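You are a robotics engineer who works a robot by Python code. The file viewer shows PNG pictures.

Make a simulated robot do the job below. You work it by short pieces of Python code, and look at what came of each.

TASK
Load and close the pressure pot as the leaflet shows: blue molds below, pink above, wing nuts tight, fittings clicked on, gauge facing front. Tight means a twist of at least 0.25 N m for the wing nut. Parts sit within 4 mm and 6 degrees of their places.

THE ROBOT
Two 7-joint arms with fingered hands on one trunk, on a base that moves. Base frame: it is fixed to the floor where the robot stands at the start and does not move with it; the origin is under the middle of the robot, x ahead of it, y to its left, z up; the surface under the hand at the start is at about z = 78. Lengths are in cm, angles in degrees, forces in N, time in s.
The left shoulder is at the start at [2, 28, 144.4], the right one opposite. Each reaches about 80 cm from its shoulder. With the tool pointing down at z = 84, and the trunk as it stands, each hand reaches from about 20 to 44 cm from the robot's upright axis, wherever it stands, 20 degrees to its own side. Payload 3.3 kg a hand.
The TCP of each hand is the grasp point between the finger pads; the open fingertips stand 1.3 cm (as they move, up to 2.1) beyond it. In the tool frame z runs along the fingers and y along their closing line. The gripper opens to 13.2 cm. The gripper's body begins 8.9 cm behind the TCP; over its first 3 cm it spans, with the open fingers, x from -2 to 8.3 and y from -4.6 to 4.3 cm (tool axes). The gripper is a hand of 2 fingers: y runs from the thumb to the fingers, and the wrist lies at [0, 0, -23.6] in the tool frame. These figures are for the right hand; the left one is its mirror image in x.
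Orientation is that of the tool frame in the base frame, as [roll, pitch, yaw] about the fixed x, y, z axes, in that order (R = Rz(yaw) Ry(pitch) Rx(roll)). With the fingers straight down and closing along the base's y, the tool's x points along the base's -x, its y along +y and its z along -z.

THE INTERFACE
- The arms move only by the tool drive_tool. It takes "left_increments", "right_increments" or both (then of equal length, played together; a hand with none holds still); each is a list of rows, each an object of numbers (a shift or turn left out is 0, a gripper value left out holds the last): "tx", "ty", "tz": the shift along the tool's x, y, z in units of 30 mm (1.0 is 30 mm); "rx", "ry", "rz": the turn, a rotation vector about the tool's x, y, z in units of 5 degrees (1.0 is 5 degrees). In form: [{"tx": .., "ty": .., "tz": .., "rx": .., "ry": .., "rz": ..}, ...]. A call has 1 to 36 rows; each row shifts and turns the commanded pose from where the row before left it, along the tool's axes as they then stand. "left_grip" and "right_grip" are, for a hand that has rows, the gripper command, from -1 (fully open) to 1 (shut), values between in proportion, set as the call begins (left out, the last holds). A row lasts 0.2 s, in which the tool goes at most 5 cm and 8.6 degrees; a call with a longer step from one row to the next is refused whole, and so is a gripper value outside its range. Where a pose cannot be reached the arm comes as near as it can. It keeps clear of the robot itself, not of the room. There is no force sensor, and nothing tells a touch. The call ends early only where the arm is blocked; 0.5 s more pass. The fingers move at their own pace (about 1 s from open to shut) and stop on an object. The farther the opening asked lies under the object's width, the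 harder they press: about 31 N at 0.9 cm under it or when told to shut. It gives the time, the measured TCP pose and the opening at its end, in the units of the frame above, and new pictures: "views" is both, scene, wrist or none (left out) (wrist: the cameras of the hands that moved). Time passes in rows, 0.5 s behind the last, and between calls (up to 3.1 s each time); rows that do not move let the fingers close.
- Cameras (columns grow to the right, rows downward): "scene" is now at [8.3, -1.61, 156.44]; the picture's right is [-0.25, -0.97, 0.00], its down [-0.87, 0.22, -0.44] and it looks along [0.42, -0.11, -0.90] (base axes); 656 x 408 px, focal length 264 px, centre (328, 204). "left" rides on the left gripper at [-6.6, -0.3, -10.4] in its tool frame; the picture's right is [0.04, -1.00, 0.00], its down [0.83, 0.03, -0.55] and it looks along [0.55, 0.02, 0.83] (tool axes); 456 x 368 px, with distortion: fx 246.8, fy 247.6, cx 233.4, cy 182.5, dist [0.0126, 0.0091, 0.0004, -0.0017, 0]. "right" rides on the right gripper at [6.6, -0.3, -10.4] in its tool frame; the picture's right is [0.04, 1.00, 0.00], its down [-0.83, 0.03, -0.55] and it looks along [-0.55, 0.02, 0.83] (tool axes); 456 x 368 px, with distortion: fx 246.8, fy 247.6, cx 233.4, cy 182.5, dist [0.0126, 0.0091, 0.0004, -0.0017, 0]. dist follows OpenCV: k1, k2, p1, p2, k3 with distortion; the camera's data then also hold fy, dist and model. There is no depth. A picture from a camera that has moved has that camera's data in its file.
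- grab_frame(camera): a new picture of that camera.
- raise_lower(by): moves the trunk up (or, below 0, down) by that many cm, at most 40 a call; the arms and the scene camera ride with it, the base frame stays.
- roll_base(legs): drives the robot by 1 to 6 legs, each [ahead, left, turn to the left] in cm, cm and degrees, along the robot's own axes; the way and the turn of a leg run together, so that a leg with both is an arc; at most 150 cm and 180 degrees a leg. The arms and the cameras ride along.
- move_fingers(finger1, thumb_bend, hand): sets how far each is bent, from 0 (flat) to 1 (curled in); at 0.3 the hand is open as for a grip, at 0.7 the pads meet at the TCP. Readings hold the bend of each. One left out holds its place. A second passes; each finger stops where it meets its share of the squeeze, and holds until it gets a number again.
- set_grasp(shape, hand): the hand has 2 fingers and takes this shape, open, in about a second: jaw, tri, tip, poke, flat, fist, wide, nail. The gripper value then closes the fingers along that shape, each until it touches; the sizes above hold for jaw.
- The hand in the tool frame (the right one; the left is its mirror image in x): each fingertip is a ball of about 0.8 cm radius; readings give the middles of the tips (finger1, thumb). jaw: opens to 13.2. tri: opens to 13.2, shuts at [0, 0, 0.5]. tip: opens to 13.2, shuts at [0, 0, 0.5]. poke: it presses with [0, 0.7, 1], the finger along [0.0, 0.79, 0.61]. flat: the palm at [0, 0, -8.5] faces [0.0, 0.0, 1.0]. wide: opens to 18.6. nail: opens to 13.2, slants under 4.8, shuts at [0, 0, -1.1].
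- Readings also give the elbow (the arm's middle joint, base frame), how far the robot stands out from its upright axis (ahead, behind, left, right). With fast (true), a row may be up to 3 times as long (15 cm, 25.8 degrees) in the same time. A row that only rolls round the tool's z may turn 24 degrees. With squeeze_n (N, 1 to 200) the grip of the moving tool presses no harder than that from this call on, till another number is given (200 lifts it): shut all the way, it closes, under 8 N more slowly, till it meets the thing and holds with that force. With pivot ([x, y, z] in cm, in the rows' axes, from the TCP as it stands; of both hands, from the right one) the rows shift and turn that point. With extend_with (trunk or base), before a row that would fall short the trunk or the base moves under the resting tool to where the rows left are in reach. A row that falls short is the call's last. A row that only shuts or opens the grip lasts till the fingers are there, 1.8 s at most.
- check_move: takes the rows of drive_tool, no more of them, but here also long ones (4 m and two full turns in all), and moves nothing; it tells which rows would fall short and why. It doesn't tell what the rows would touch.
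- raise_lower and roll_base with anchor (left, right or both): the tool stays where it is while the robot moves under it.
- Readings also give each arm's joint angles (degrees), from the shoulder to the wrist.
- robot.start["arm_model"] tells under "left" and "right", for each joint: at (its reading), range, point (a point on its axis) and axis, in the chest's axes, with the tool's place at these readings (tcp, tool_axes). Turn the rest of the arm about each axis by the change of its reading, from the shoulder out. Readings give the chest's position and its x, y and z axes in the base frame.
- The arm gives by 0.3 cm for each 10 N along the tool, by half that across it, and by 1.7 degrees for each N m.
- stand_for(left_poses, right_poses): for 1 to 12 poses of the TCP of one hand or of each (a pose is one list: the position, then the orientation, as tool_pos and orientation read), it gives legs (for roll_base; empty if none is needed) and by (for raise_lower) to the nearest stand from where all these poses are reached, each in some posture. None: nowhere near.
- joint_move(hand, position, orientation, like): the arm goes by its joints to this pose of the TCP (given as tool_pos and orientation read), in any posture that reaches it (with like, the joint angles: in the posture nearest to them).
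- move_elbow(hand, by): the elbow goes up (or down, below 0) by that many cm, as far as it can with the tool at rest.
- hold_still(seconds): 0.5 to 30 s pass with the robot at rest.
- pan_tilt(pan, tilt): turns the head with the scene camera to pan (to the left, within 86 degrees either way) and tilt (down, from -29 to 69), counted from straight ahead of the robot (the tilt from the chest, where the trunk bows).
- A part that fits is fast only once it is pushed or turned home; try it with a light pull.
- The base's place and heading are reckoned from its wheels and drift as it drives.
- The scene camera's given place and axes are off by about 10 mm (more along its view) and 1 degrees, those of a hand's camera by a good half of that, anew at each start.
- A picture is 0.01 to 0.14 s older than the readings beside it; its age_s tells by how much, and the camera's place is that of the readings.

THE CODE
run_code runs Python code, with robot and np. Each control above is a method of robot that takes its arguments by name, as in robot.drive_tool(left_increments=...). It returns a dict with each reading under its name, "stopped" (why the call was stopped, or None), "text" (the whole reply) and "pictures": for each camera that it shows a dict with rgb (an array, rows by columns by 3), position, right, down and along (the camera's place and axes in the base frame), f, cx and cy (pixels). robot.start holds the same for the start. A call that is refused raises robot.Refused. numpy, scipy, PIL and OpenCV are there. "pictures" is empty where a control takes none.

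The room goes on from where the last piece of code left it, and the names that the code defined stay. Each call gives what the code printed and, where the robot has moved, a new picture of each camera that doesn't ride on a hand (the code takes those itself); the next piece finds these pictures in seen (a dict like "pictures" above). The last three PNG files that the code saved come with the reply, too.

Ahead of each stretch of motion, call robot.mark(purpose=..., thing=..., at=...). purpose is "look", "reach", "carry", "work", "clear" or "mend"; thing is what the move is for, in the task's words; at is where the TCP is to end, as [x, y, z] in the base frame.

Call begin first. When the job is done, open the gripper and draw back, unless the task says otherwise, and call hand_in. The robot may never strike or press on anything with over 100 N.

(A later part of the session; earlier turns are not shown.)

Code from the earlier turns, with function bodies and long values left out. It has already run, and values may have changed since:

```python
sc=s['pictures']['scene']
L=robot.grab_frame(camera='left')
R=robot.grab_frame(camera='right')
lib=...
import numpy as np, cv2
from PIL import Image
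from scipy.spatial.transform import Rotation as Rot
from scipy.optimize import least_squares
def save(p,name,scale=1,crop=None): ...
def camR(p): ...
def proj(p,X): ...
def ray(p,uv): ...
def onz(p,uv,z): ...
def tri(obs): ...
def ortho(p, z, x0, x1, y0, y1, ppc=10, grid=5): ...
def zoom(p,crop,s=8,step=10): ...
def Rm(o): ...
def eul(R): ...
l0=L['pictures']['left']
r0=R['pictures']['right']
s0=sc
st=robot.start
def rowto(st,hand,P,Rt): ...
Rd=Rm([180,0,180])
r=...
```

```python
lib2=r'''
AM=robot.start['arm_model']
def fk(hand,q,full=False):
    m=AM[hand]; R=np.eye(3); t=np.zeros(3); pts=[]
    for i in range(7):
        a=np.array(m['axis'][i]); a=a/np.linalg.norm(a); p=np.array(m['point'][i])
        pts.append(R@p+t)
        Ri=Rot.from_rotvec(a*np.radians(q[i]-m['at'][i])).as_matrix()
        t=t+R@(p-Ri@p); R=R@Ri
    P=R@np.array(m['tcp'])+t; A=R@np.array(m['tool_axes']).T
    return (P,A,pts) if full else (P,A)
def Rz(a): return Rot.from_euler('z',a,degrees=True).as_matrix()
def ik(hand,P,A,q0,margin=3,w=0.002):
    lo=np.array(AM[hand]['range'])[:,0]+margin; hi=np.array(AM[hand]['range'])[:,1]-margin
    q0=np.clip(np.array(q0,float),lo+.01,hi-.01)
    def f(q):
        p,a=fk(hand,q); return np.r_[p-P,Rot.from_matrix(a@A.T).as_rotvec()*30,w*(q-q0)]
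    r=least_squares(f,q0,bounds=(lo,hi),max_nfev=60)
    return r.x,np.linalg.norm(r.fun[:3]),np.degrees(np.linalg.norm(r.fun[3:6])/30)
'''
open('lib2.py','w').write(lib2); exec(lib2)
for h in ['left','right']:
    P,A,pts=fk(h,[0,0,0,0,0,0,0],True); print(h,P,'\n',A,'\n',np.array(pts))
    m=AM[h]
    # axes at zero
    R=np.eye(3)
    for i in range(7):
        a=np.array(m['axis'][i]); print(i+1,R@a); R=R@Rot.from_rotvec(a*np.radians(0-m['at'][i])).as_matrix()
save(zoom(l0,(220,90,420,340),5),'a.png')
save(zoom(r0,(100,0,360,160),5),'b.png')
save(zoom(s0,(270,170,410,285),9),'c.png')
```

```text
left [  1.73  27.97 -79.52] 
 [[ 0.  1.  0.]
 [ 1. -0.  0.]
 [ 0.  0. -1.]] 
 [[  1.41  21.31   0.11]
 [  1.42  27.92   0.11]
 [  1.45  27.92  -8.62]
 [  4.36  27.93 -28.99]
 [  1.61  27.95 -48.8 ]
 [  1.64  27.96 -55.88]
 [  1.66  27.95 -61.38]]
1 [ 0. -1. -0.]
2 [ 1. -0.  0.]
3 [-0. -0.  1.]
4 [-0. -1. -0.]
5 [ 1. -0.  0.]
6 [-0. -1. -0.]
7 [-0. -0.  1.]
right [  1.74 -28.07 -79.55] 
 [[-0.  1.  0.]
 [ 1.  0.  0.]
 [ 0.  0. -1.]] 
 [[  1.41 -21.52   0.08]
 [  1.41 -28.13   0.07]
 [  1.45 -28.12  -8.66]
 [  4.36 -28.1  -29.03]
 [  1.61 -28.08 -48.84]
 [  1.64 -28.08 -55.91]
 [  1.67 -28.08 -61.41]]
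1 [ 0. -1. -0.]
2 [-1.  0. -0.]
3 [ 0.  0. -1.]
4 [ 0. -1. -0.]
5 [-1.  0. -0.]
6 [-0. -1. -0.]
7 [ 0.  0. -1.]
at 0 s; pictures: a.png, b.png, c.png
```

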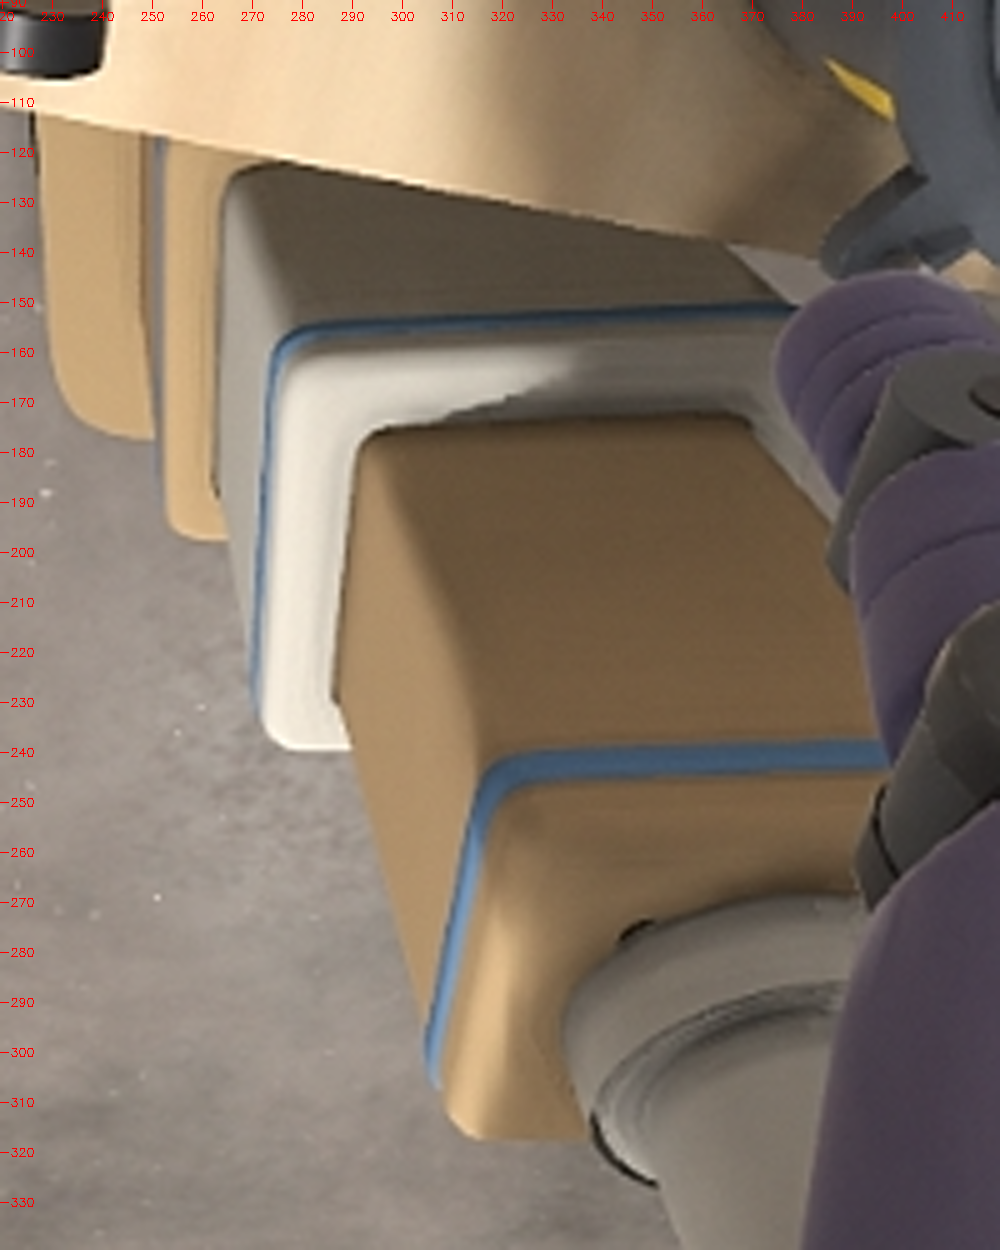

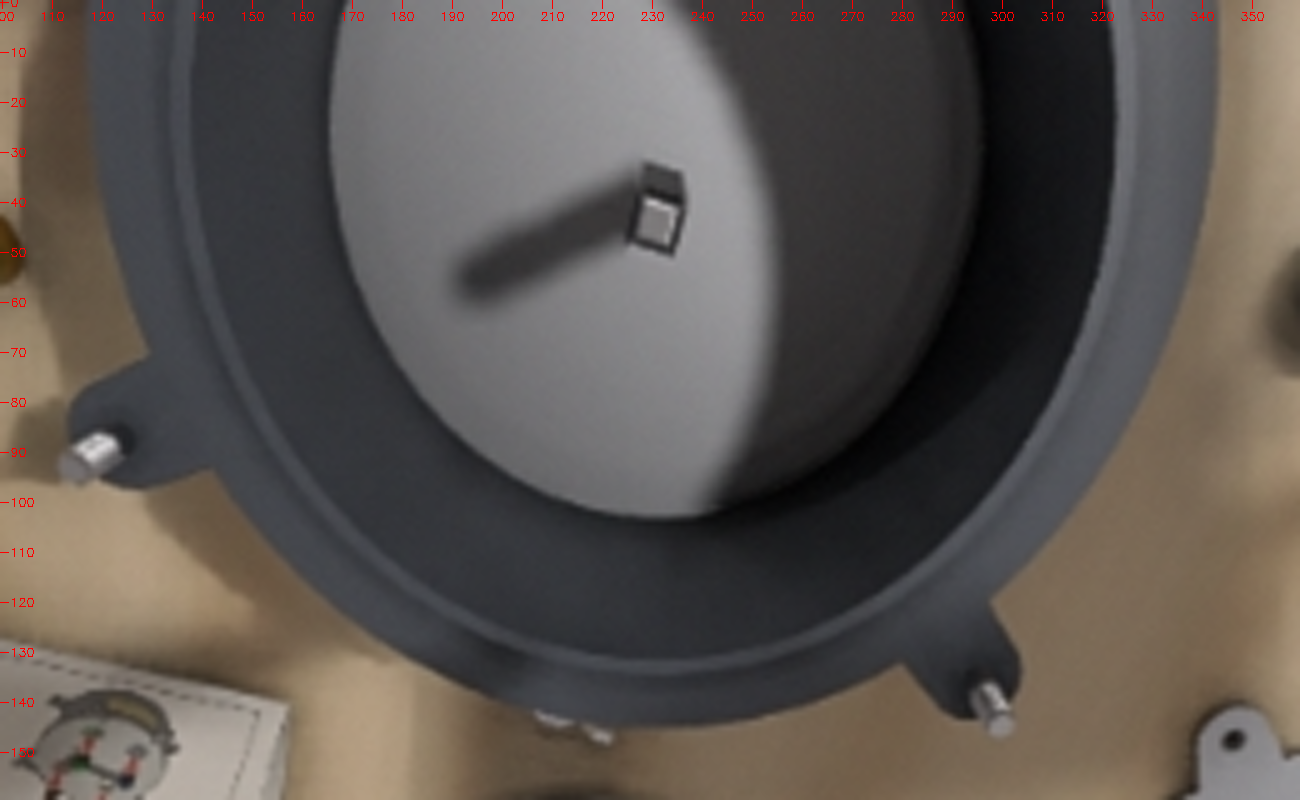

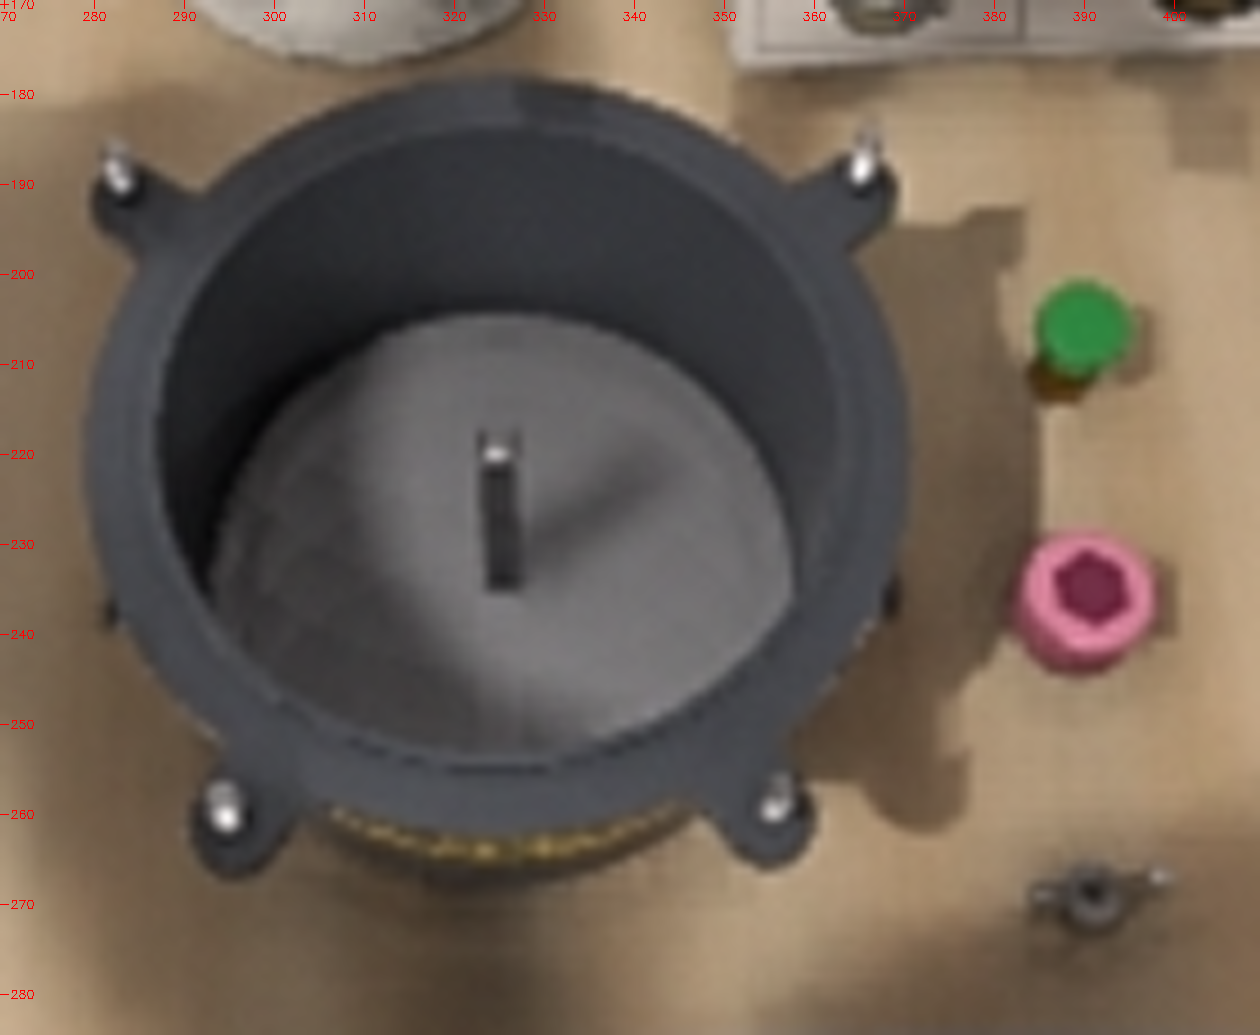

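```python
for name,f,b in [('tan top',(316,243),(305,306)),('white top',(275,156),(270,236)),('tan bottom',(292,176),(286,231)),('white bottom',(265,123),(262,190))]:
    for z in range(20,100,2):
        A=onz(l0,f,z); B=onz(l0,b,z)
        if abs(A[0]+B[0])<2.2: print(name,z,A,B)
for z in [50,55,60,65,70]: print(z,onz(l0,(292,176),z),onz(l0,(370,173),z))
# triangulate
pts={'post top':[(s0,(324.7,218.5)),(r0,(231,43.5))],
'post base':[(s0,(325.4,233.5)),(r0,(232,36))],
'stud BL top':[(s0,(282.3,186.3)),(r0,(300,144))],
'stud BR top':[(s0,(366.3,184.2)),(r0,(114.5,93))],
'stud BL base':[(s0,(283.3,191)),(r0,(296.5,137.5))],
'stud BR base':[(s0,(365,190)),(r0,(123,88))],
}
for k,v in pts.items(): print(k,tri(v))
save(zoom(r0,(160,140,456,290),4),'a.png')
save(zoom(l0,(50,0,400,120),4),'b.png')
save(zoom(r0,(330,0,456,150),7),'c.png')
```

```text
tan top 94 [10.11  9.24 94.  ] [-8.34  8.87 94.  ]
white top 70 [13.75 12.8  70.  ] [-12.86  12.88  70.  ]
tan bottom 72 [ 9.24  8.76 72.  ] [-9.    8.79 72.  ]
white bottom 46 [13.05 12.6  46.  ] [-13.19  12.94  46.  ]
white bottom 48 [13.79 12.84 48.  ] [-11.76  13.17  48.  ]
50 [-4.81  3.16 50.  ] [ -4.67 -23.4   50.  ]
55 [-1.62  4.43 55.  ] [ -1.48 -20.29  55.  ]
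60 [ 1.58  5.7  60.  ] [  1.7  -17.18  60.  ]
65 [ 4.77  6.97 65.  ] [  4.88 -14.07  65.  ]
70 [ 7.97  8.25 70.  ] [  8.07 -10.97  70.  ]
post top (array([36.24, -8.87, 87.38]), [array([3., 0.]), array([6.5, 2.3])])
post base (array([36.09, -8.88, 75.14]), [array([2.4, 0. ]), array([4.5, 1.7])])
stud BL top (array([49.31,  1.59, 87.77]), [array([0.5, 0.6]), array([0.6, 1.4])])
stud BR top (array([ 39.85, -20.72,  96.68]), [array([ 1.8, -2.1]), array([ 6.1, -3.7])])
stud BL base (array([49.53,  1.75, 84.61]), [array([0.4, 0.5]), array([0.5, 1.1])])
stud BR base (array([ 40.18, -21.13,  92.96]), [array([ 2.2, -2.3]), array([ 6.9, -3.7])])
at 0 s; pictures: a.png, b.png, c.png
```

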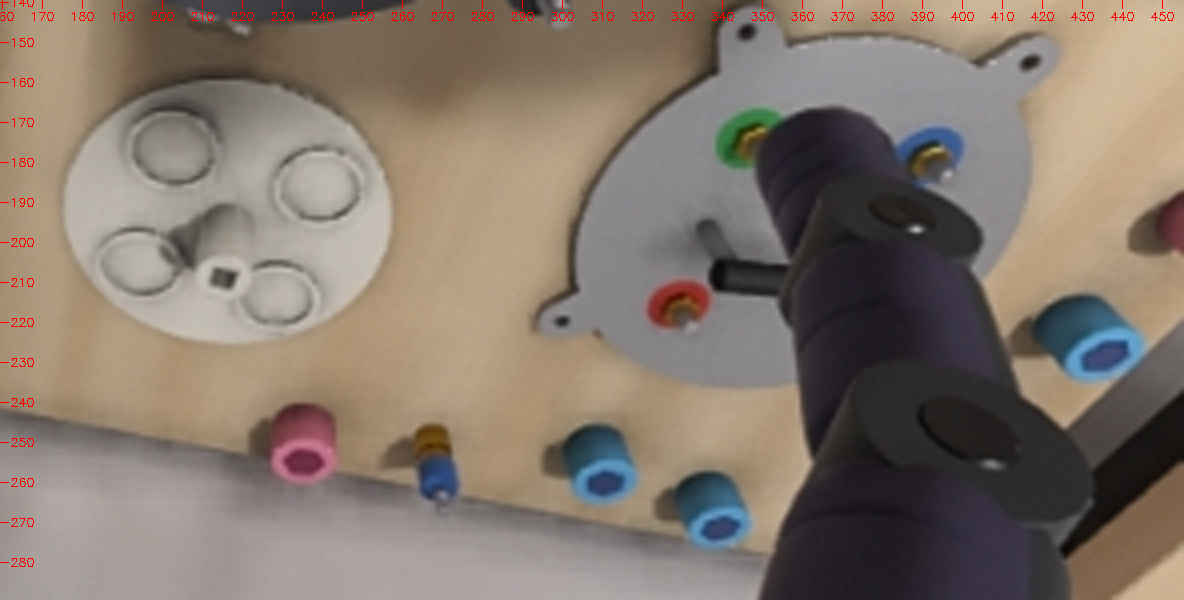

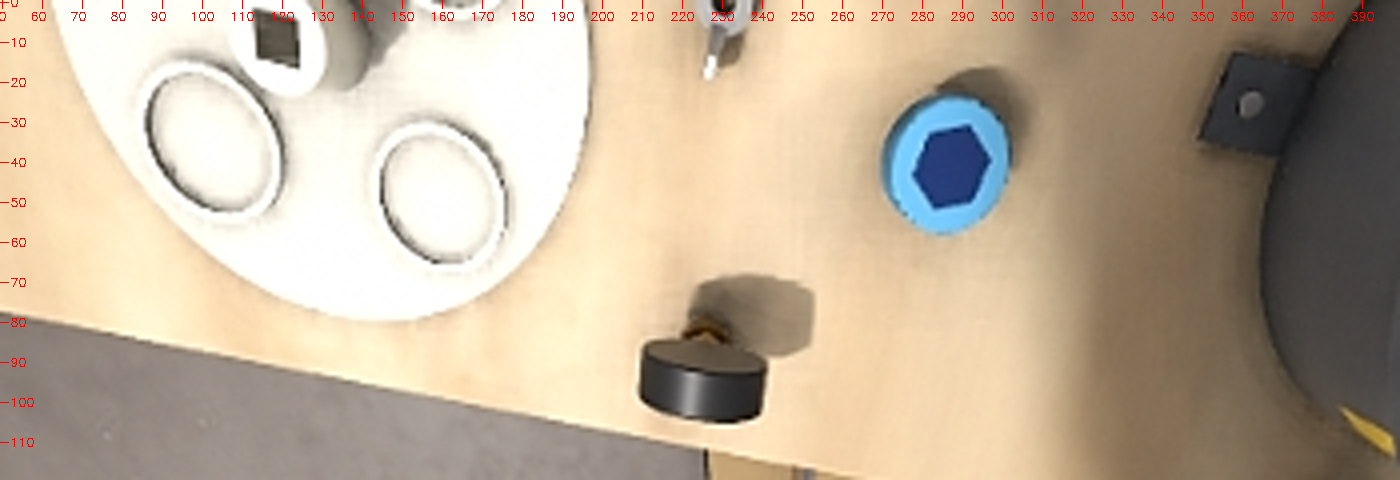

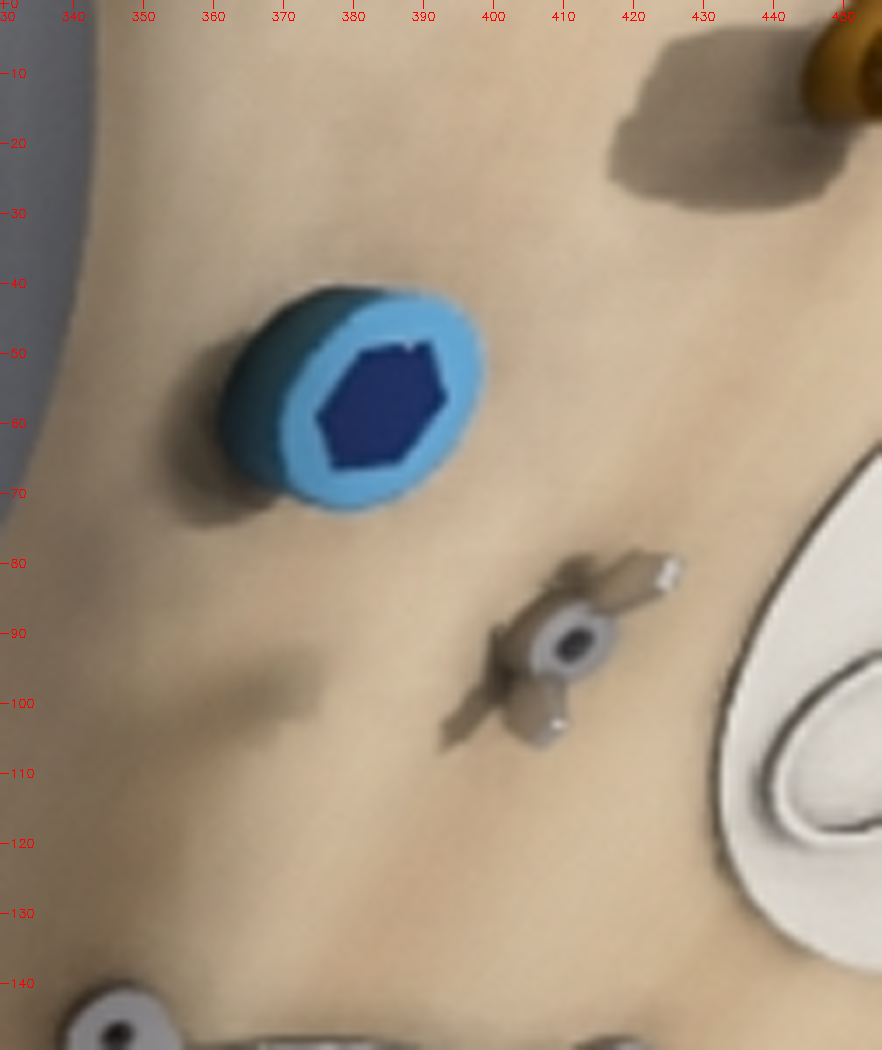

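```python
# table edges
A=onz(l0,(26,72.5),78); B=onz(l0,(365,138),78); print(A,B,np.degrees(np.arctan2(A[0]-B[0],A[1]-B[1])))
A=onz(r0,(160,242),78); B=onz(r0,(350,277),78); print(A,B,np.degrees(np.arctan2(B[0]-A[0],B[1]-A[1])))
TA=-12.8
def T2B(p): return Rz(TA)@np.array(p,float)
def B2T(p): return Rz(-TA)@np.array(p,float)
items={'trayA':(33.4,45,82.5),'trayB':(68,3.1,82.5),'potlow':(37.3,-1.8,83),'pothigh':(37.3,-1.8,104),'lid':(60,34.1,82.5),'b1':(34.1,21.4,81),'b2':(61.6,54,81),'b3':(81.6,40,81),'b4':(79.4,30.9,81),
'p1':(35.4,-20.7,81),'p2':(52.7,54.5,81),'p3':(69.8,53.8,81),'p4':(82.5,11.6,81),'n1':(37,31,80),'n2':(25,-20,80),'n3':(80.9,50,80),'n4':(54.3,0,80),'green':(44.4,-21.7,82),'bluef':(81,20,82),'gauge':(26,29.5,83),'gask':(40,-32,79),
'sFL':(26,6,96),'sFR':(26,-10,96),'sBL':(46,10,96),'sBR':(46,-13,96)}
seeds=[[105,28,-117,114,-66,4,-95],[60,60,-60,60,-40,-40,0],[20,80,-80,40,-70,0,0],[40,40,0,60,0,-90,0],[0,85,90,30,70,0,0],[-30,60,-90,90,-60,0,0]]
def reach(hand,stance,P,yaw=180):
    u,v,psi,by=stance
    Rb=Rz(psi); pc=Rb.T@(np.array(P)-[u,v,0])-[0.5,0,144.35+by]
    out=[]
    for s in seeds:
        m=AM[hand]
        # j7 free: only tool axis matters
        lo=np.array(m['range'])[:6,0]+4; hi=np.array(m['range'])[:6,1]-4
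        def f(q):
            p,a=fk(hand,np.r_[q,0]); return np.r_[p-pc,(a[:,2]-[0,0,-1])*30,0.002*(q-s[:6])]
        r=least_squares(f,np.clip(s[:6],lo+.1,hi-.1),bounds=(lo,hi),max_nfev=40)
        e=np.linalg.norm(r.fun[:6]); out.append((e,r.x))
        if e<0.1: break
    out.sort(key=lambda a:a[0]); return out[0]
import time
for stance in [(5,25,-90,-25),(5,15,-65,-25)]:
    t=time.time(); print(stance)
    for k,P in items.items():
        e,q=reach('left',stance,P); el=fk('left',np.r_[q,0],True)[2][3]
        print('  ',k,round(e,1),np.round(q),'elbow z',round(el[2]+144.35+stance[3]))
    print(time.time()-t)
```

```text
[34.9  55.86 78.  ] [21.15 -2.95 78.  ] 13.162467186272432
[ 82.33 -26.57  78.  ] [94.59 26.95 78.  ] 12.907046934032648
(5, 25, -90, -25)
   trayA 0.0 [ 80. 136. 124. 137.  66. -15.] elbow z 122
   trayB 0.0 [ 102.   92. -118.   84.  -74.    1.] elbow z 118
   potlow 0.0 [ 103.   52. -126.  130.  -65.  -10.] elbow z 122
   pothigh 0.0 [ 144.   52. -119.  135.  -80.   34.] elbow z 135
   lid 0.0 [  58.  143. -122.  121.  -34.   -1.] elbow z 130
   b1 9.5 [  64.   58. -143.  140.  -29.  -56.] elbow z 110
   b2 0.0 [ 81. 111. 126.  78.  64.   9.] elbow z 120
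   b3 0.0 [-22.  49. 115.  45.  19. -98.] elbow z 104
   b4 0.0 [  84.  116. -120.   56.  -61.   21.] elbow z 119
   p1 0.0 [  95.   26. -123.   72.  -61.   14.] elbow z 120
   p2 0.0 [ 79. 115. 126.  95.  63.   2.] elbow z 120
   p3 0.0 [  84.  143. -130.   54.  -55.   28.] elbow z 120
   p4 0.0 [  88.   81. -143.   34.  -51.   43.] elbow z 117
   n1 5.9 [ 92. 120. 143. 140.  48. -35.] elbow z 117
   n2 0.0 [  93.   12. -122.   71.  -61.   13.] elbow z 119
   n3 0.8 [-47.  53. 143.  18.   1. -82.] elbow z 110
   n4 0.0 [ 101.   82. -126.  110.  -66.   -7.] elbow z 119
   green 0.0 [  95.   33. -127.   62.  -61.   19.] elbow z 120
   bluef 0.0 [  89.  100. -118.   46.  -68.   20.] elbow z 118
   gauge 8.3 [  24.   21. -140.  140.    3. -111.] elbow z 93
   gask 1.4 [ 67.   7.   3.  12.  -0. -77.] elbow z 111
   sFL 4.8 [ 148.    8. -143.  140.  -25.   21.] elbow z 143
   sFR 0.0 [ 117.   28. -111.  114.  -73.   19.] elbow z 131
   sBL 4.8 [160.  16. 136. 140.   3.  21.] elbow z 145
   sBR 0.0 [ 122.   52. -124.   98.  -80.   18.] elbow z 129
3.5343501567840576
(5, 15, -65, -25)
   trayA 0.5 [ 66. 107. 143. 140.  64. -17.] elbow z 122
   trayB 0.0 [ 101.   60. -127.   77.  -64.   12.] elbow z 121
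   potlow 0.0 [ 100.   29. -120.  125.  -64.   -7.] elbow z 123
   pothigh 0.0 [ 131.   34. -104.  129.  -76.   33.] elbow z 136
   lid 0.0 [  86.  124. -106.  116.  -71.   -6.] elbow z 120
   b1 8.6 [  79.   46. -143.  140.  -46.  -42.] elbow z 113
   b2 0.0 [  80.  134. -117.   80.  -57.   12.] elbow z 121
   b3 0.0 [  72.   81. -143.   26.  -36.   56.] elbow z 115
   b4 0.0 [  95.   84. -132.   45.  -62.   26.] elbow z 118
   p1 0.0 [  93.   -1. -124.   62.  -61.   18.] elbow z 120
   p2 0.0 [  64.  143. -129.  101.  -34.   11.] elbow z 127
   p3 0.0 [  85.  115. -124.   50.  -60.   25.] elbow z 119
   p4 0.0 [ 46.  40.  32.  34.   4. -92.] elbow z 106
   n1 6.1 [  38.   99. -143.  140.   19.  -36.] elbow z 120
   n2 0.0 [  92.  -13. -123.   63.  -61.   16.] elbow z 119
   n3 1.3 [ -9.  79. -81.  12.  -0.  66.] elbow z 111
   n4 0.0 [  98.   53. -126.  104.  -60.   -2.] elbow z 121
   green 0.0 [  94.    3. -133.   50.  -57.   29.] elbow z 120
   bluef 0.0 [  95.   66. -143.   40.  -56.   37.] elbow z 118
   gauge 9.4 [  23.   27. -143.  140.  -20. -111.] elbow z 94
   gask 3.1 [ 67. -15.  -6.  12.  -0. -76.] elbow z 111
   sFL 3.8 [ 159.  -14. -142.  140.   -2.   20.] elbow z 145
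   sFR 0.0 [ 116.    6. -105.  109.  -70.   20.] elbow z 132
   sBL 2.7 [147. -10. 143. 140.  28.  19.] elbow z 143
   sBR 0.0 [ 115.   26. -116.   90.  -75.   22.] elbow z 130
3.2971205711364746
at 0 s; pictures: none, as the robot has not moved
```

```python
lib3=r'''
def rodr(a,t):
    K=np.array([[0,-a[2],a[1]],[a[2],0,-a[0]],[-a[1],a[0],0]]); return np.eye(3)+np.sin(t)*K+(1-np.cos(t))*K@K
_AX={h:[np.array(a)/np.linalg.norm(a) for a in AM[h]['axis']] for h in AM}
_PT={h:[np.array(a) for a in AM[h]['point']] for h in AM}
def fk(hand,q,full=False):
    m=AM[hand]; R=np.eye(3); t=np.zeros(3); pts=[]; axs=[]
    for i in range(7):
        a=_AX[hand][i]; p=_PT[hand][i]
        pts.append(R@p+t); axs.append(R@a)
        Ri=rodr(a,np.radians(q[i]-m['at'][i]))
        t=t+R@(p-Ri@p); R=R@Ri
    P=R@np.array(m['tcp'])+t; A=R@np.array(m['tool_axes']).T
    return (P,A,pts,axs) if full else (P,A)
'''
open('lib3.py','w').write(lib3); exec(lib3)
def reach(hand,stance,P):
    u,v,psi,by=stance
    Rb=Rz(psi); pc=Rb.T@(np.array(P)-[u,v,0])-[0.5,0,144.35+by]
    m=AM[hand]; lo=np.array(m['range'])[:6,0]+4; hi=np.array(m['range'])[:6,1]-4; hi[2]=-20
    best=None
    for s in [[100,50,-117,100,-66,4],[70,100,-110,90,-50,0]]:
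        s=np.array(s,float)
        def f(q):
            p,a=fk(hand,np.r_[q,0]); return np.r_[p-pc,(a[:,2]-[0,0,-1])*30,0.002*(q-s)]
        r=least_squares(f,np.clip(s,lo+.1,hi-.1),bounds=(lo,hi),max_nfev=40)
        e=np.linalg.norm(r.fun[:6])
        if best is None or e<best[0]: best=(e,r.x)
        if e<0.1: break
    return best
items['ringnear_hi']=(34,3,99); items['ringfar']=(41,-6,83)
for base in [(4,20,-70),(4,26,-70)]:
    print(base,' by= 0 -10 -15 -20 -25 -30 -35')
    for k,P in items.items():
        print('  %-12s'%k,[round(float(reach('left',base+(by,),P)[0]),1) for by in (0,-10,-15,-20,-25,-30,-35)])
```

```text
(4, 20, -70)  by= 0 -10 -15 -20 -25 -30 -35
  trayA        [0.0, 0.0, 0.0, 0.0, 2.4, 6.8, 7.7]
  trayB        [2.3, 0.0, 0.0, 0.0, 0.0, 0.0, 0.0]
  potlow       [0.0, 0.0, 0.0, 0.0, 0.0, 0.0, 0.0]
  pothigh      [0.0, 0.0, 0.0, 0.0, 0.0, 0.0, 0.0]
  lid          [0.0, 0.0, 0.0, 0.0, 0.0, 0.0, 0.0]
  b1           [0.0, 0.0, 0.0, 3.4, 7.5, 10.8, 12.9]
  b2           [0.4, 0.0, 0.0, 0.0, 0.0, 0.0, 0.0]
  b3           [8.1, 3.2, 1.2, 0.0, 0.0, 0.0, 0.0]
  b4           [5.7, 0.6, 0.0, 0.0, 0.0, 0.0, 0.0]
  p1           [6.7, 2.2, 0.6, 0.0, 0.0, 0.0, 0.0]
  p2           [0.0, 0.0, 0.0, 0.0, 0.0, 0.0, 0.0]
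  p3           [4.5, 0.0, 0.0, 0.0, 0.0, 0.0, 0.0]
  p4           [9.4, 4.6, 3.0, 2.0, 1.7, 1.8, 2.2]
  n1           [0.0, 0.0, 0.0, 2.5, 6.8, 10.3, 12.7]
  n2           [7.0, 2.6, 1.0, 0.0, 0.0, 0.0, 0.0]
  n3           [10.4, 5.4, 3.5, 1.8, 1.9, 0.1, 0.0]
  n4           [0.0, 0.0, 0.0, 0.0, 0.0, 0.0, 0.0]
  green        [7.7, 3.5, 2.0, 0.8, 0.1, 0.0, 0.0]
  bluef        [6.5, 1.7, 0.0, 0.0, 0.0, 0.0, 0.5]
  gauge        [0.0, 0.0, 1.1, 5.8, 10.0, 14.6, 17.3]
  gask         [15.6, 11.1, 9.4, 8.1, 7.0, 6.4, 6.1]
  sFL          [0.0, 0.0, 0.2, 1.4, 1.8, 1.3, 0.1]
  sFR          [0.0, 0.0, 0.0, 0.0, 0.0, 0.0, 0.0]
  sBL          [0.0, 0.0, 0.0, 0.7, 1.1, 0.6, 0.0]
  sBR          [0.0, 0.0, 0.0, 0.0, 0.0, 0.0, 0.0]
  ringnear_hi  [0.0, 0.0, 0.0, 0.0, 0.0, 0.0, 0.0]
  ringfar      [0.0, 0.0, 0.0, 0.0, 0.0, 0.0, 0.0]
(4, 26, -70)  by= 0 -10 -15 -20 -25 -30 -35
  trayA        [0.0, 0.0, 0.0, 2.8, 6.2, 9.2, 10.5]
  trayB        [4.8, 0.5, 0.0, 0.0, 0.0, 0.0, 0.0]
  potlow       [0.0, 0.0, 0.0, 0.0, 0.0, 0.0, 0.0]
  pothigh      [0.0, 0.0, 0.0, 0.0, 0.0, 0.0, 0.0]
  lid          [0.0, 0.0, 0.0, 0.0, 0.0, 0.0, 0.0]
  b1           [0.0, 0.0, 0.0, 1.0, 4.4, 7.1, 8.7]
  b2           [0.0, 0.0, 0.0, 0.0, 0.0, 0.0, 0.0]
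  b3           [7.3, 2.4, 0.4, 0.0, 0.0, 0.0, 0.0]
  b4           [5.7, 0.6, 0.0, 0.0, 0.0, 0.0, 0.0]
  p1           [10.7, 6.3, 4.7, 3.5, 2.6, 2.1, 2.0]
  p2           [0.0, 0.0, 0.0, 0.0, 0.0, 0.0, 0.0]
  p3           [2.5, 0.0, 0.0, 0.0, 0.0, 0.0, 0.0]
  p4           [10.9, 6.3, 4.7, 3.7, 3.3, 3.3, 3.6]
  n1           [0.0, 0.0, 0.0, 2.6, 6.9, 10.5, 12.8]
  n2           [10.9, 6.6, 5.0, 3.7, 2.9, 2.3, 2.0]
  n3           [8.9, 3.9, 1.9, 0.2, 0.0, 0.0, 0.0]
  n4           [1.9, 0.0, 0.0, 0.0, 0.0, 0.0, 0.0]
  green        [11.7, 7.6, 6.1, 4.9, 4.2, 3.8, 3.8]
  bluef        [7.4, 2.7, 1.1, 0.3, 0.2, 0.4, 0.9]
  gauge        [0.0, 0.0, 1.3, 5.5, 9.4, 12.3, 13.9]
  gask         [19.8, 15.5, 13.8, 12.4, 11.4, 10.7, 10.3]
  sFL          [0.0, 0.0, 0.0, 0.0, 0.0, 0.0, 0.0]
  sFR          [0.0, 0.0, 0.0, 0.0, 0.0, 0.0, 0.0]
  sBL          [0.0, 0.0, 0.0, 0.0, 0.0, 0.0, 0.0]
  sBR          [0.7, 0.0, 0.0, 0.0, 0.0, 0.0, 0.7]
  ringnear_hi  [0.0, 0.0, 0.0, 0.0, 0.0, 0.0, 0.0]
  ringfar      [0.6, 0.0, 0.0, 0.0, 0.0, 0.0, 0.0]
at 0 s; pictures: none, as the robot has not moved
```

```python
im=zoom(s0,(0,90,300,408),4,20); save((255*(im/255.)**0.6).astype(np.uint8),'a.png')
im=zoom(s0,(400,40,656,320),4,20); save((255*(im/255.)**0.6).astype(np.uint8),'b.png')
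for uv in [(148,296),(190,308),(200,297),(226,307),(228,296)]:
    print(uv,B2T(onz(s0,uv,0)),B2T(onz(s0,uv,40)))
for uv in [(107,294),(165,119),(546,286),(492,114),(149,103)]: print(uv,B2T(onz(s0,uv,78)))
```

```text
(148, 296) [ 29.56 100.74   0.  ] [24.17 75.05 40.  ]
(190, 308) [22.53 75.88  0.  ] [18.93 56.55 40.  ]
(200, 297) [28.17 71.41  0.  ] [23.13 53.22 40.  ]
(226, 307) [22.46 56.08  0.  ] [18.88 41.81 40.  ]
(228, 296) [28.25 55.76  0.  ] [23.18 41.57 40.  ]
(107, 294) [19.92 62.38 78.  ]
(165, 119) [85.13 61.59 78.  ]
(546, 286) [ 18.44 -62.85  78.  ]
(492, 114) [ 84.15 -67.1   78.  ]
(149, 103) [93.9  70.09 78.  ]
at 0 s; pictures: a.png, b.png
```

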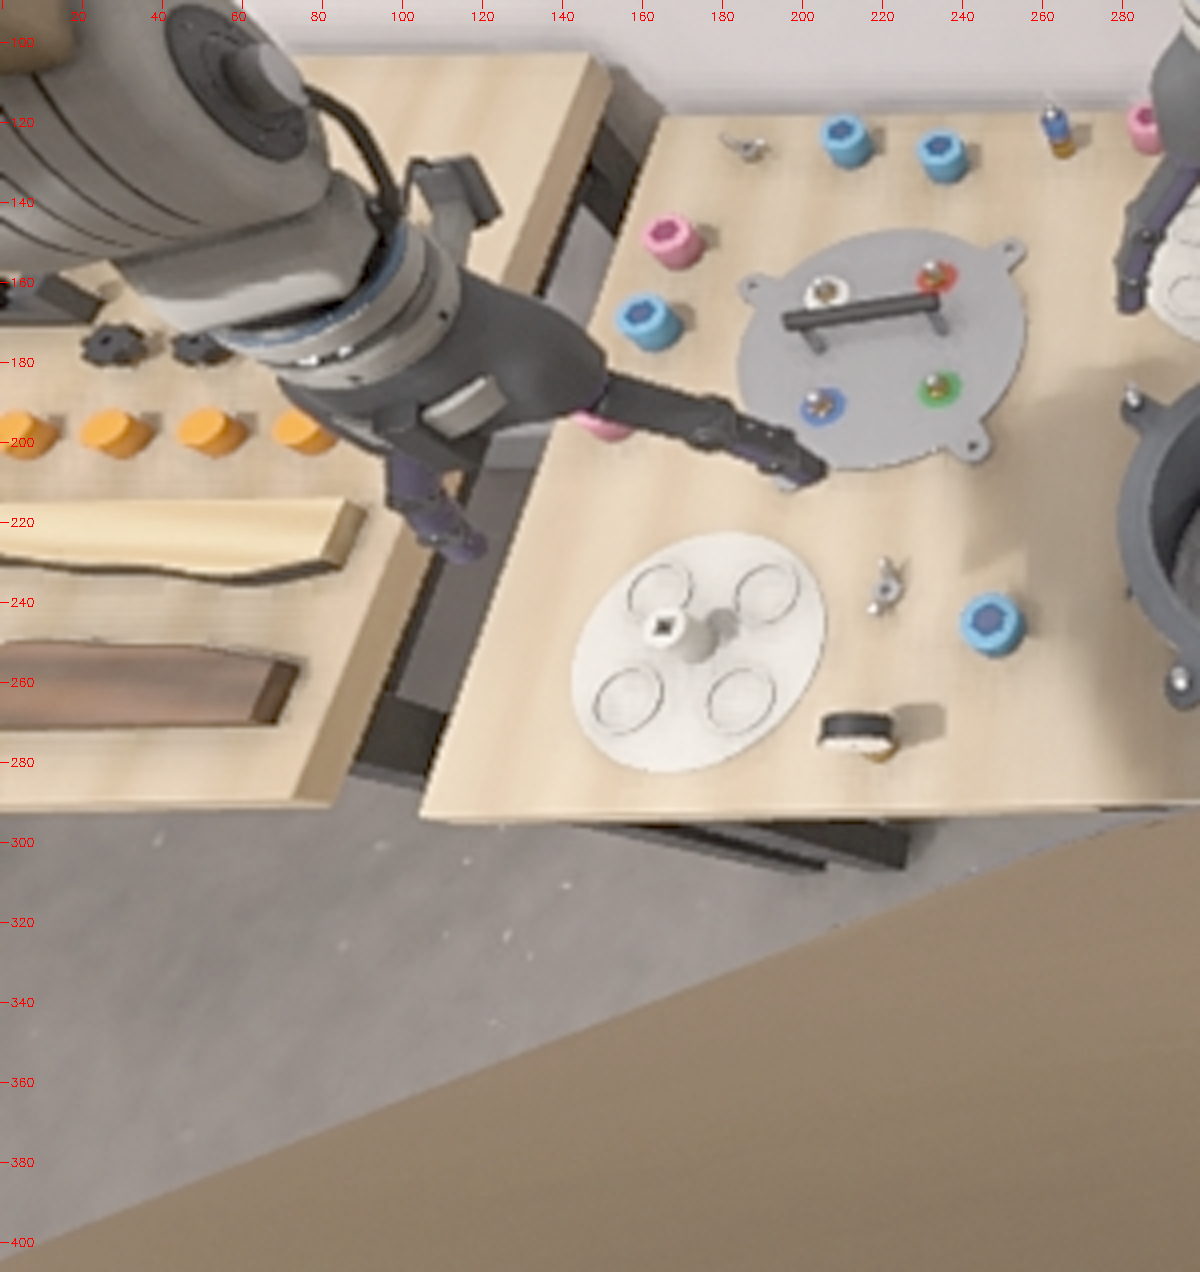

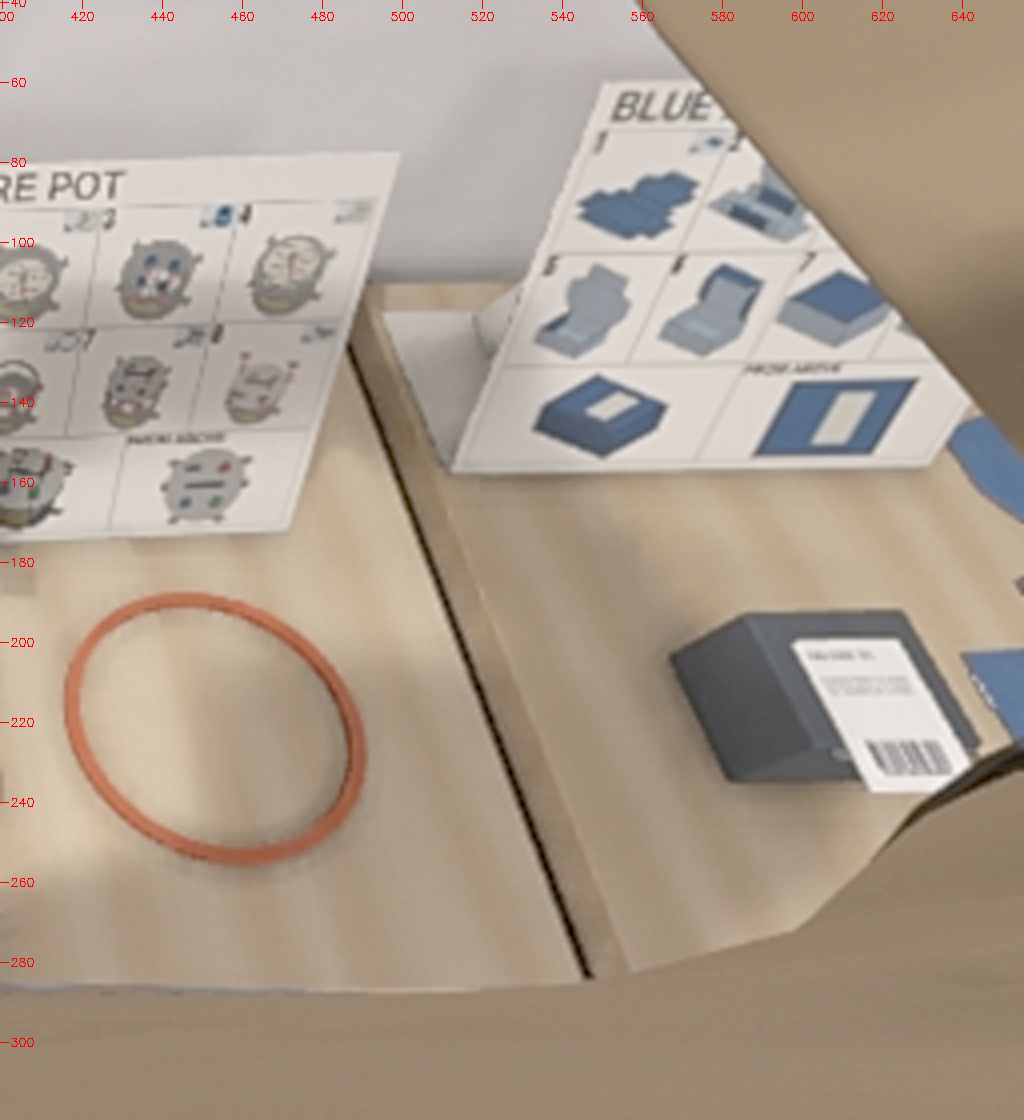

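```python
TA=-13.0
LOG=[]   # every picture with the readings beside it
def keep(cam,p,st,tag):
    q=dict(p); q['cam']=cam; q['tag']=tag; q['st']={k:v for k,v in st.items() if k not in('pictures','text','arm_model')}; q['epoch']=EPOCH
    LOG.append(q); return q
EPOCH=0
s0=keep('scene',s0,st,'start'); l0=keep('left',l0,st,'start'); r0=keep('right',r0,st,'start')
def leg_to(st,u,v,psi):
    x,y,h=st['robot x, y, heading']; P=T2B([u,v,0]); D=(Rz(-h)@(P-[x,y,0]))[:2]; th=np.radians(psi+TA-h)
    V=np.eye(2) if abs(th)<1e-6 else np.array([[np.sin(th),-(1-np.cos(th))],[1-np.cos(th),np.sin(th)]])/th
    d=np.linalg.solve(V,D); return [float(d[0]),float(d[1]),float(np.degrees(th))]
leg=leg_to(st,3.6,20,-72); print(leg)
robot.mark(purpose='reach',thing='first tray',at=[42.5,36.5,83])
st=robot.roll_base(legs=[leg]); EPOCH=1; print(st['text'])
st=robot.pan_tilt(pan=55,tilt=60); 
s1=keep('scene',st['pictures']['scene'],st,'S')
l1=keep('left',robot.grab_frame(camera='left')['pictures']['left'],st,'S')
r1=keep('right',robot.grab_frame(camera='right')['pictures']['right'],st,'S')
save(s1,'a.png',2); save(l1,'b.png',2.5); save(r1,'c.png',2.5)
```

```text
[-7.1885832011242865, 20.844535878523132, -84.9]
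time_s: 4.0
left_tool_pos: [34.46, -12.54, 111.95]
left_orientation: [-180.0, -0.2, 98.1]
left_finger_gap: 13.2
left_shape: jaw
left_bend: [0.3, 0.3]
left_fingertips: [[-0.02, 7.36, 0.47], [0.02, -7.48, 0.52]]
left_joint angles: [105.7, 28.1, -117.2, 114.3, -66.5, 4.6, -96.0]
left_elbow: [50.79, -3.68, 150.41]
right_tool_pos: [4.14, -22.11, 112.65]
right_orientation: [-180.0, 0.0, 98.1]
right_finger_gap: 13.21
right_shape: jaw
right_bend: [0.3, 0.3]
right_fingertips: [[0.01, 7.39, 0.44], [0.0, -7.4, 0.51]]
right_joint angles: [99.1, 3.8, -107.3, 83.6, -74.4, 10.7, 79.9]
right_elbow: [-15.0, -15.97, 148.13]
trunk travel left (down, up): [-72.5, 3.6]
robot x, y, heading: [8.13, 18.83, -81.9]
stands out: [44.0, 28.9, 46.4, 34.1]
chest position: [7.97, 17.98, 144.25]
chest axes: [[0.1405, -0.9901, -0.0045], [0.9901, 0.1405, -0.0006], [0.0013, -0.0044, 1.0]]
head pan, tilt: [-14.5, 63.9]
at 6 s; pictures: scene, a.png, b.png, c.png
```

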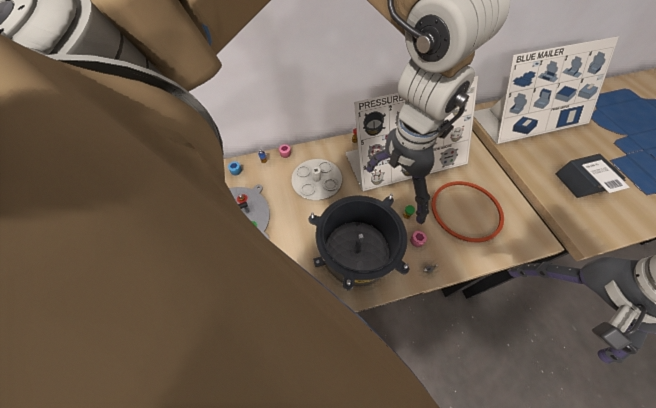

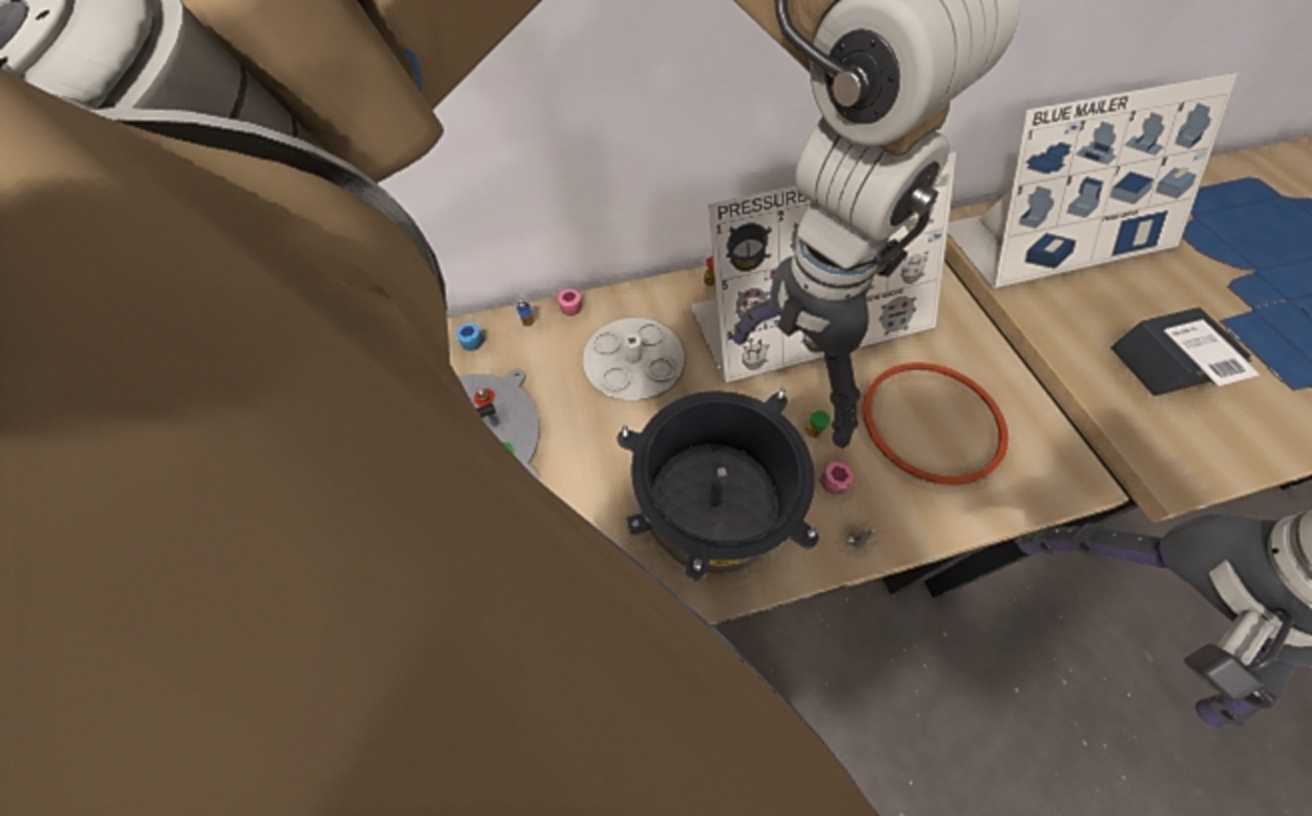

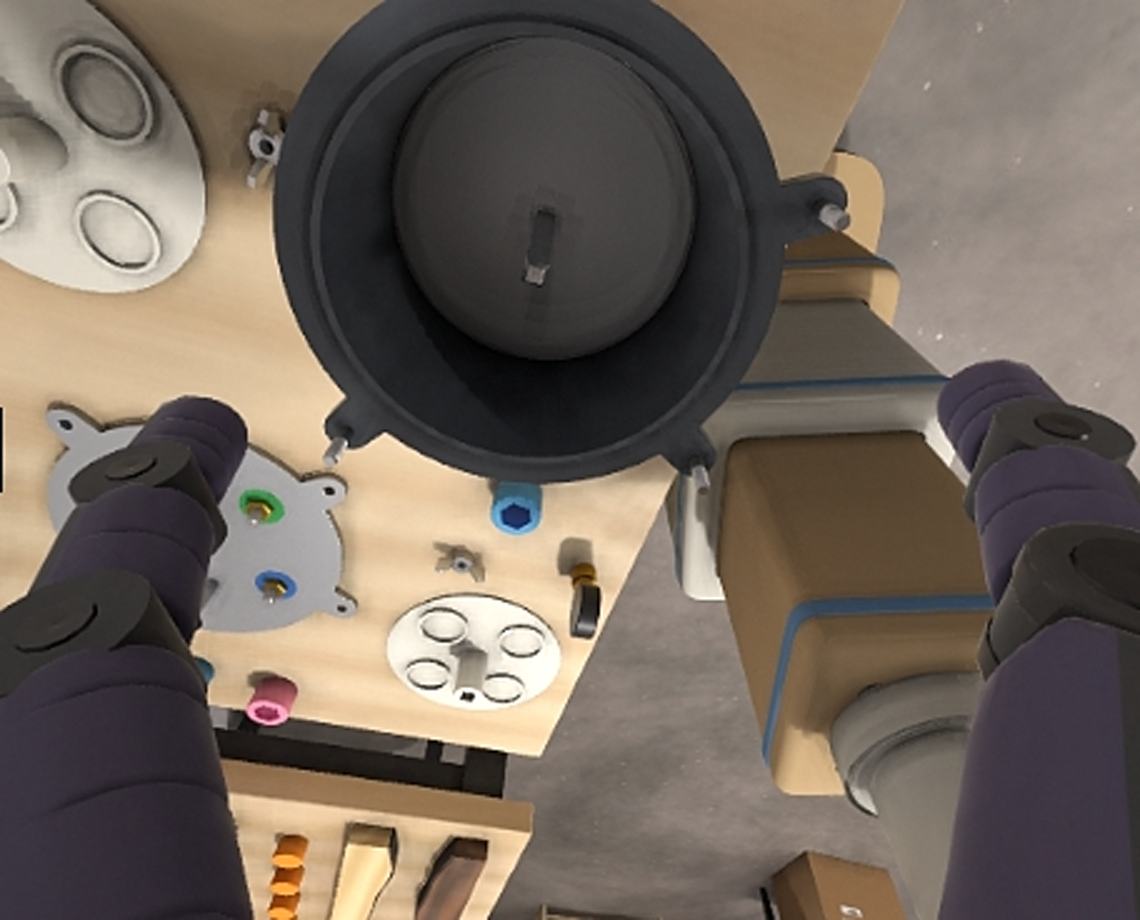

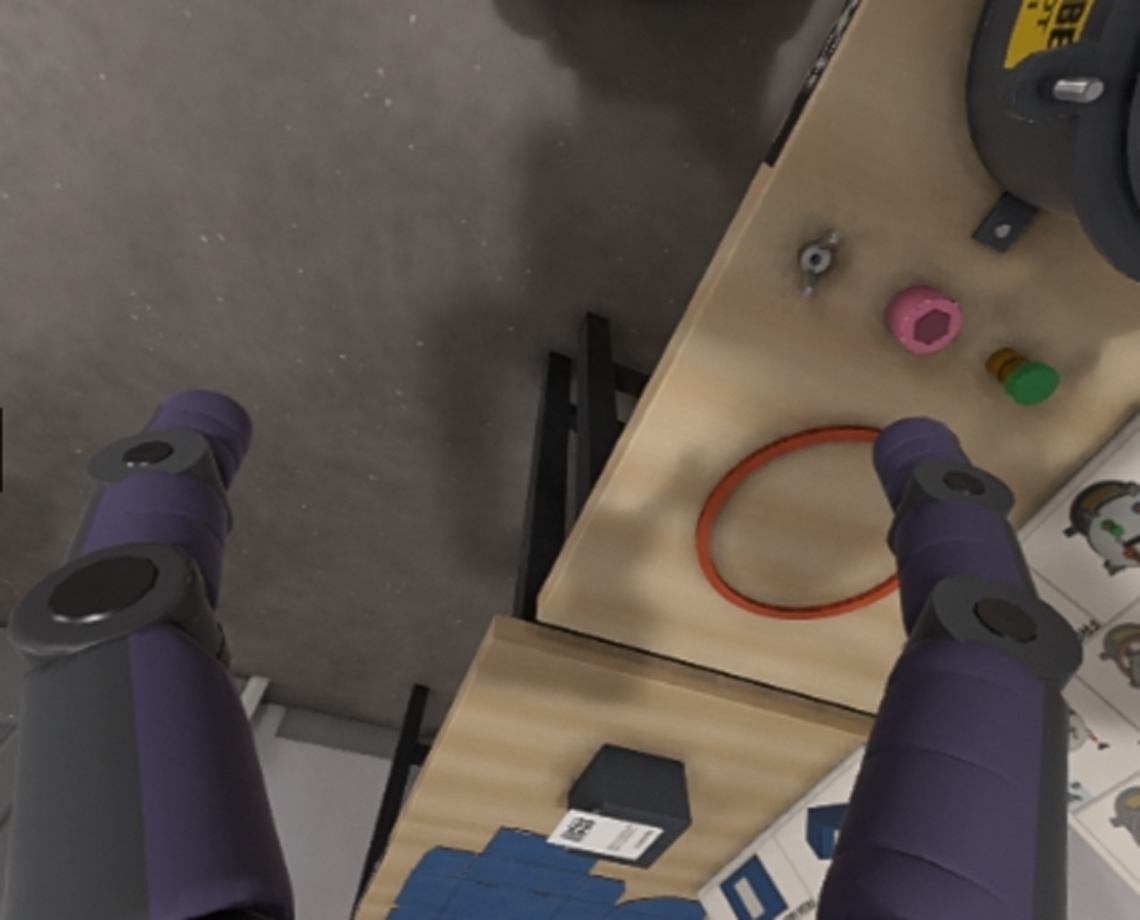

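```python
def bright(im,g=0.6): return (255*(np.asarray(im)/255.)**g).astype(np.uint8)
save(bright(zoom(l1,(80,0,350,205),5)),'a.png')
save(zoom(l1,(10,150,260,310),5),'b.png')
save(bright(zoom(s1,(220,90,450,300),6),0.8),'c.png')
```

```text
at 6 s; pictures: a.png, b.png, c.png
```

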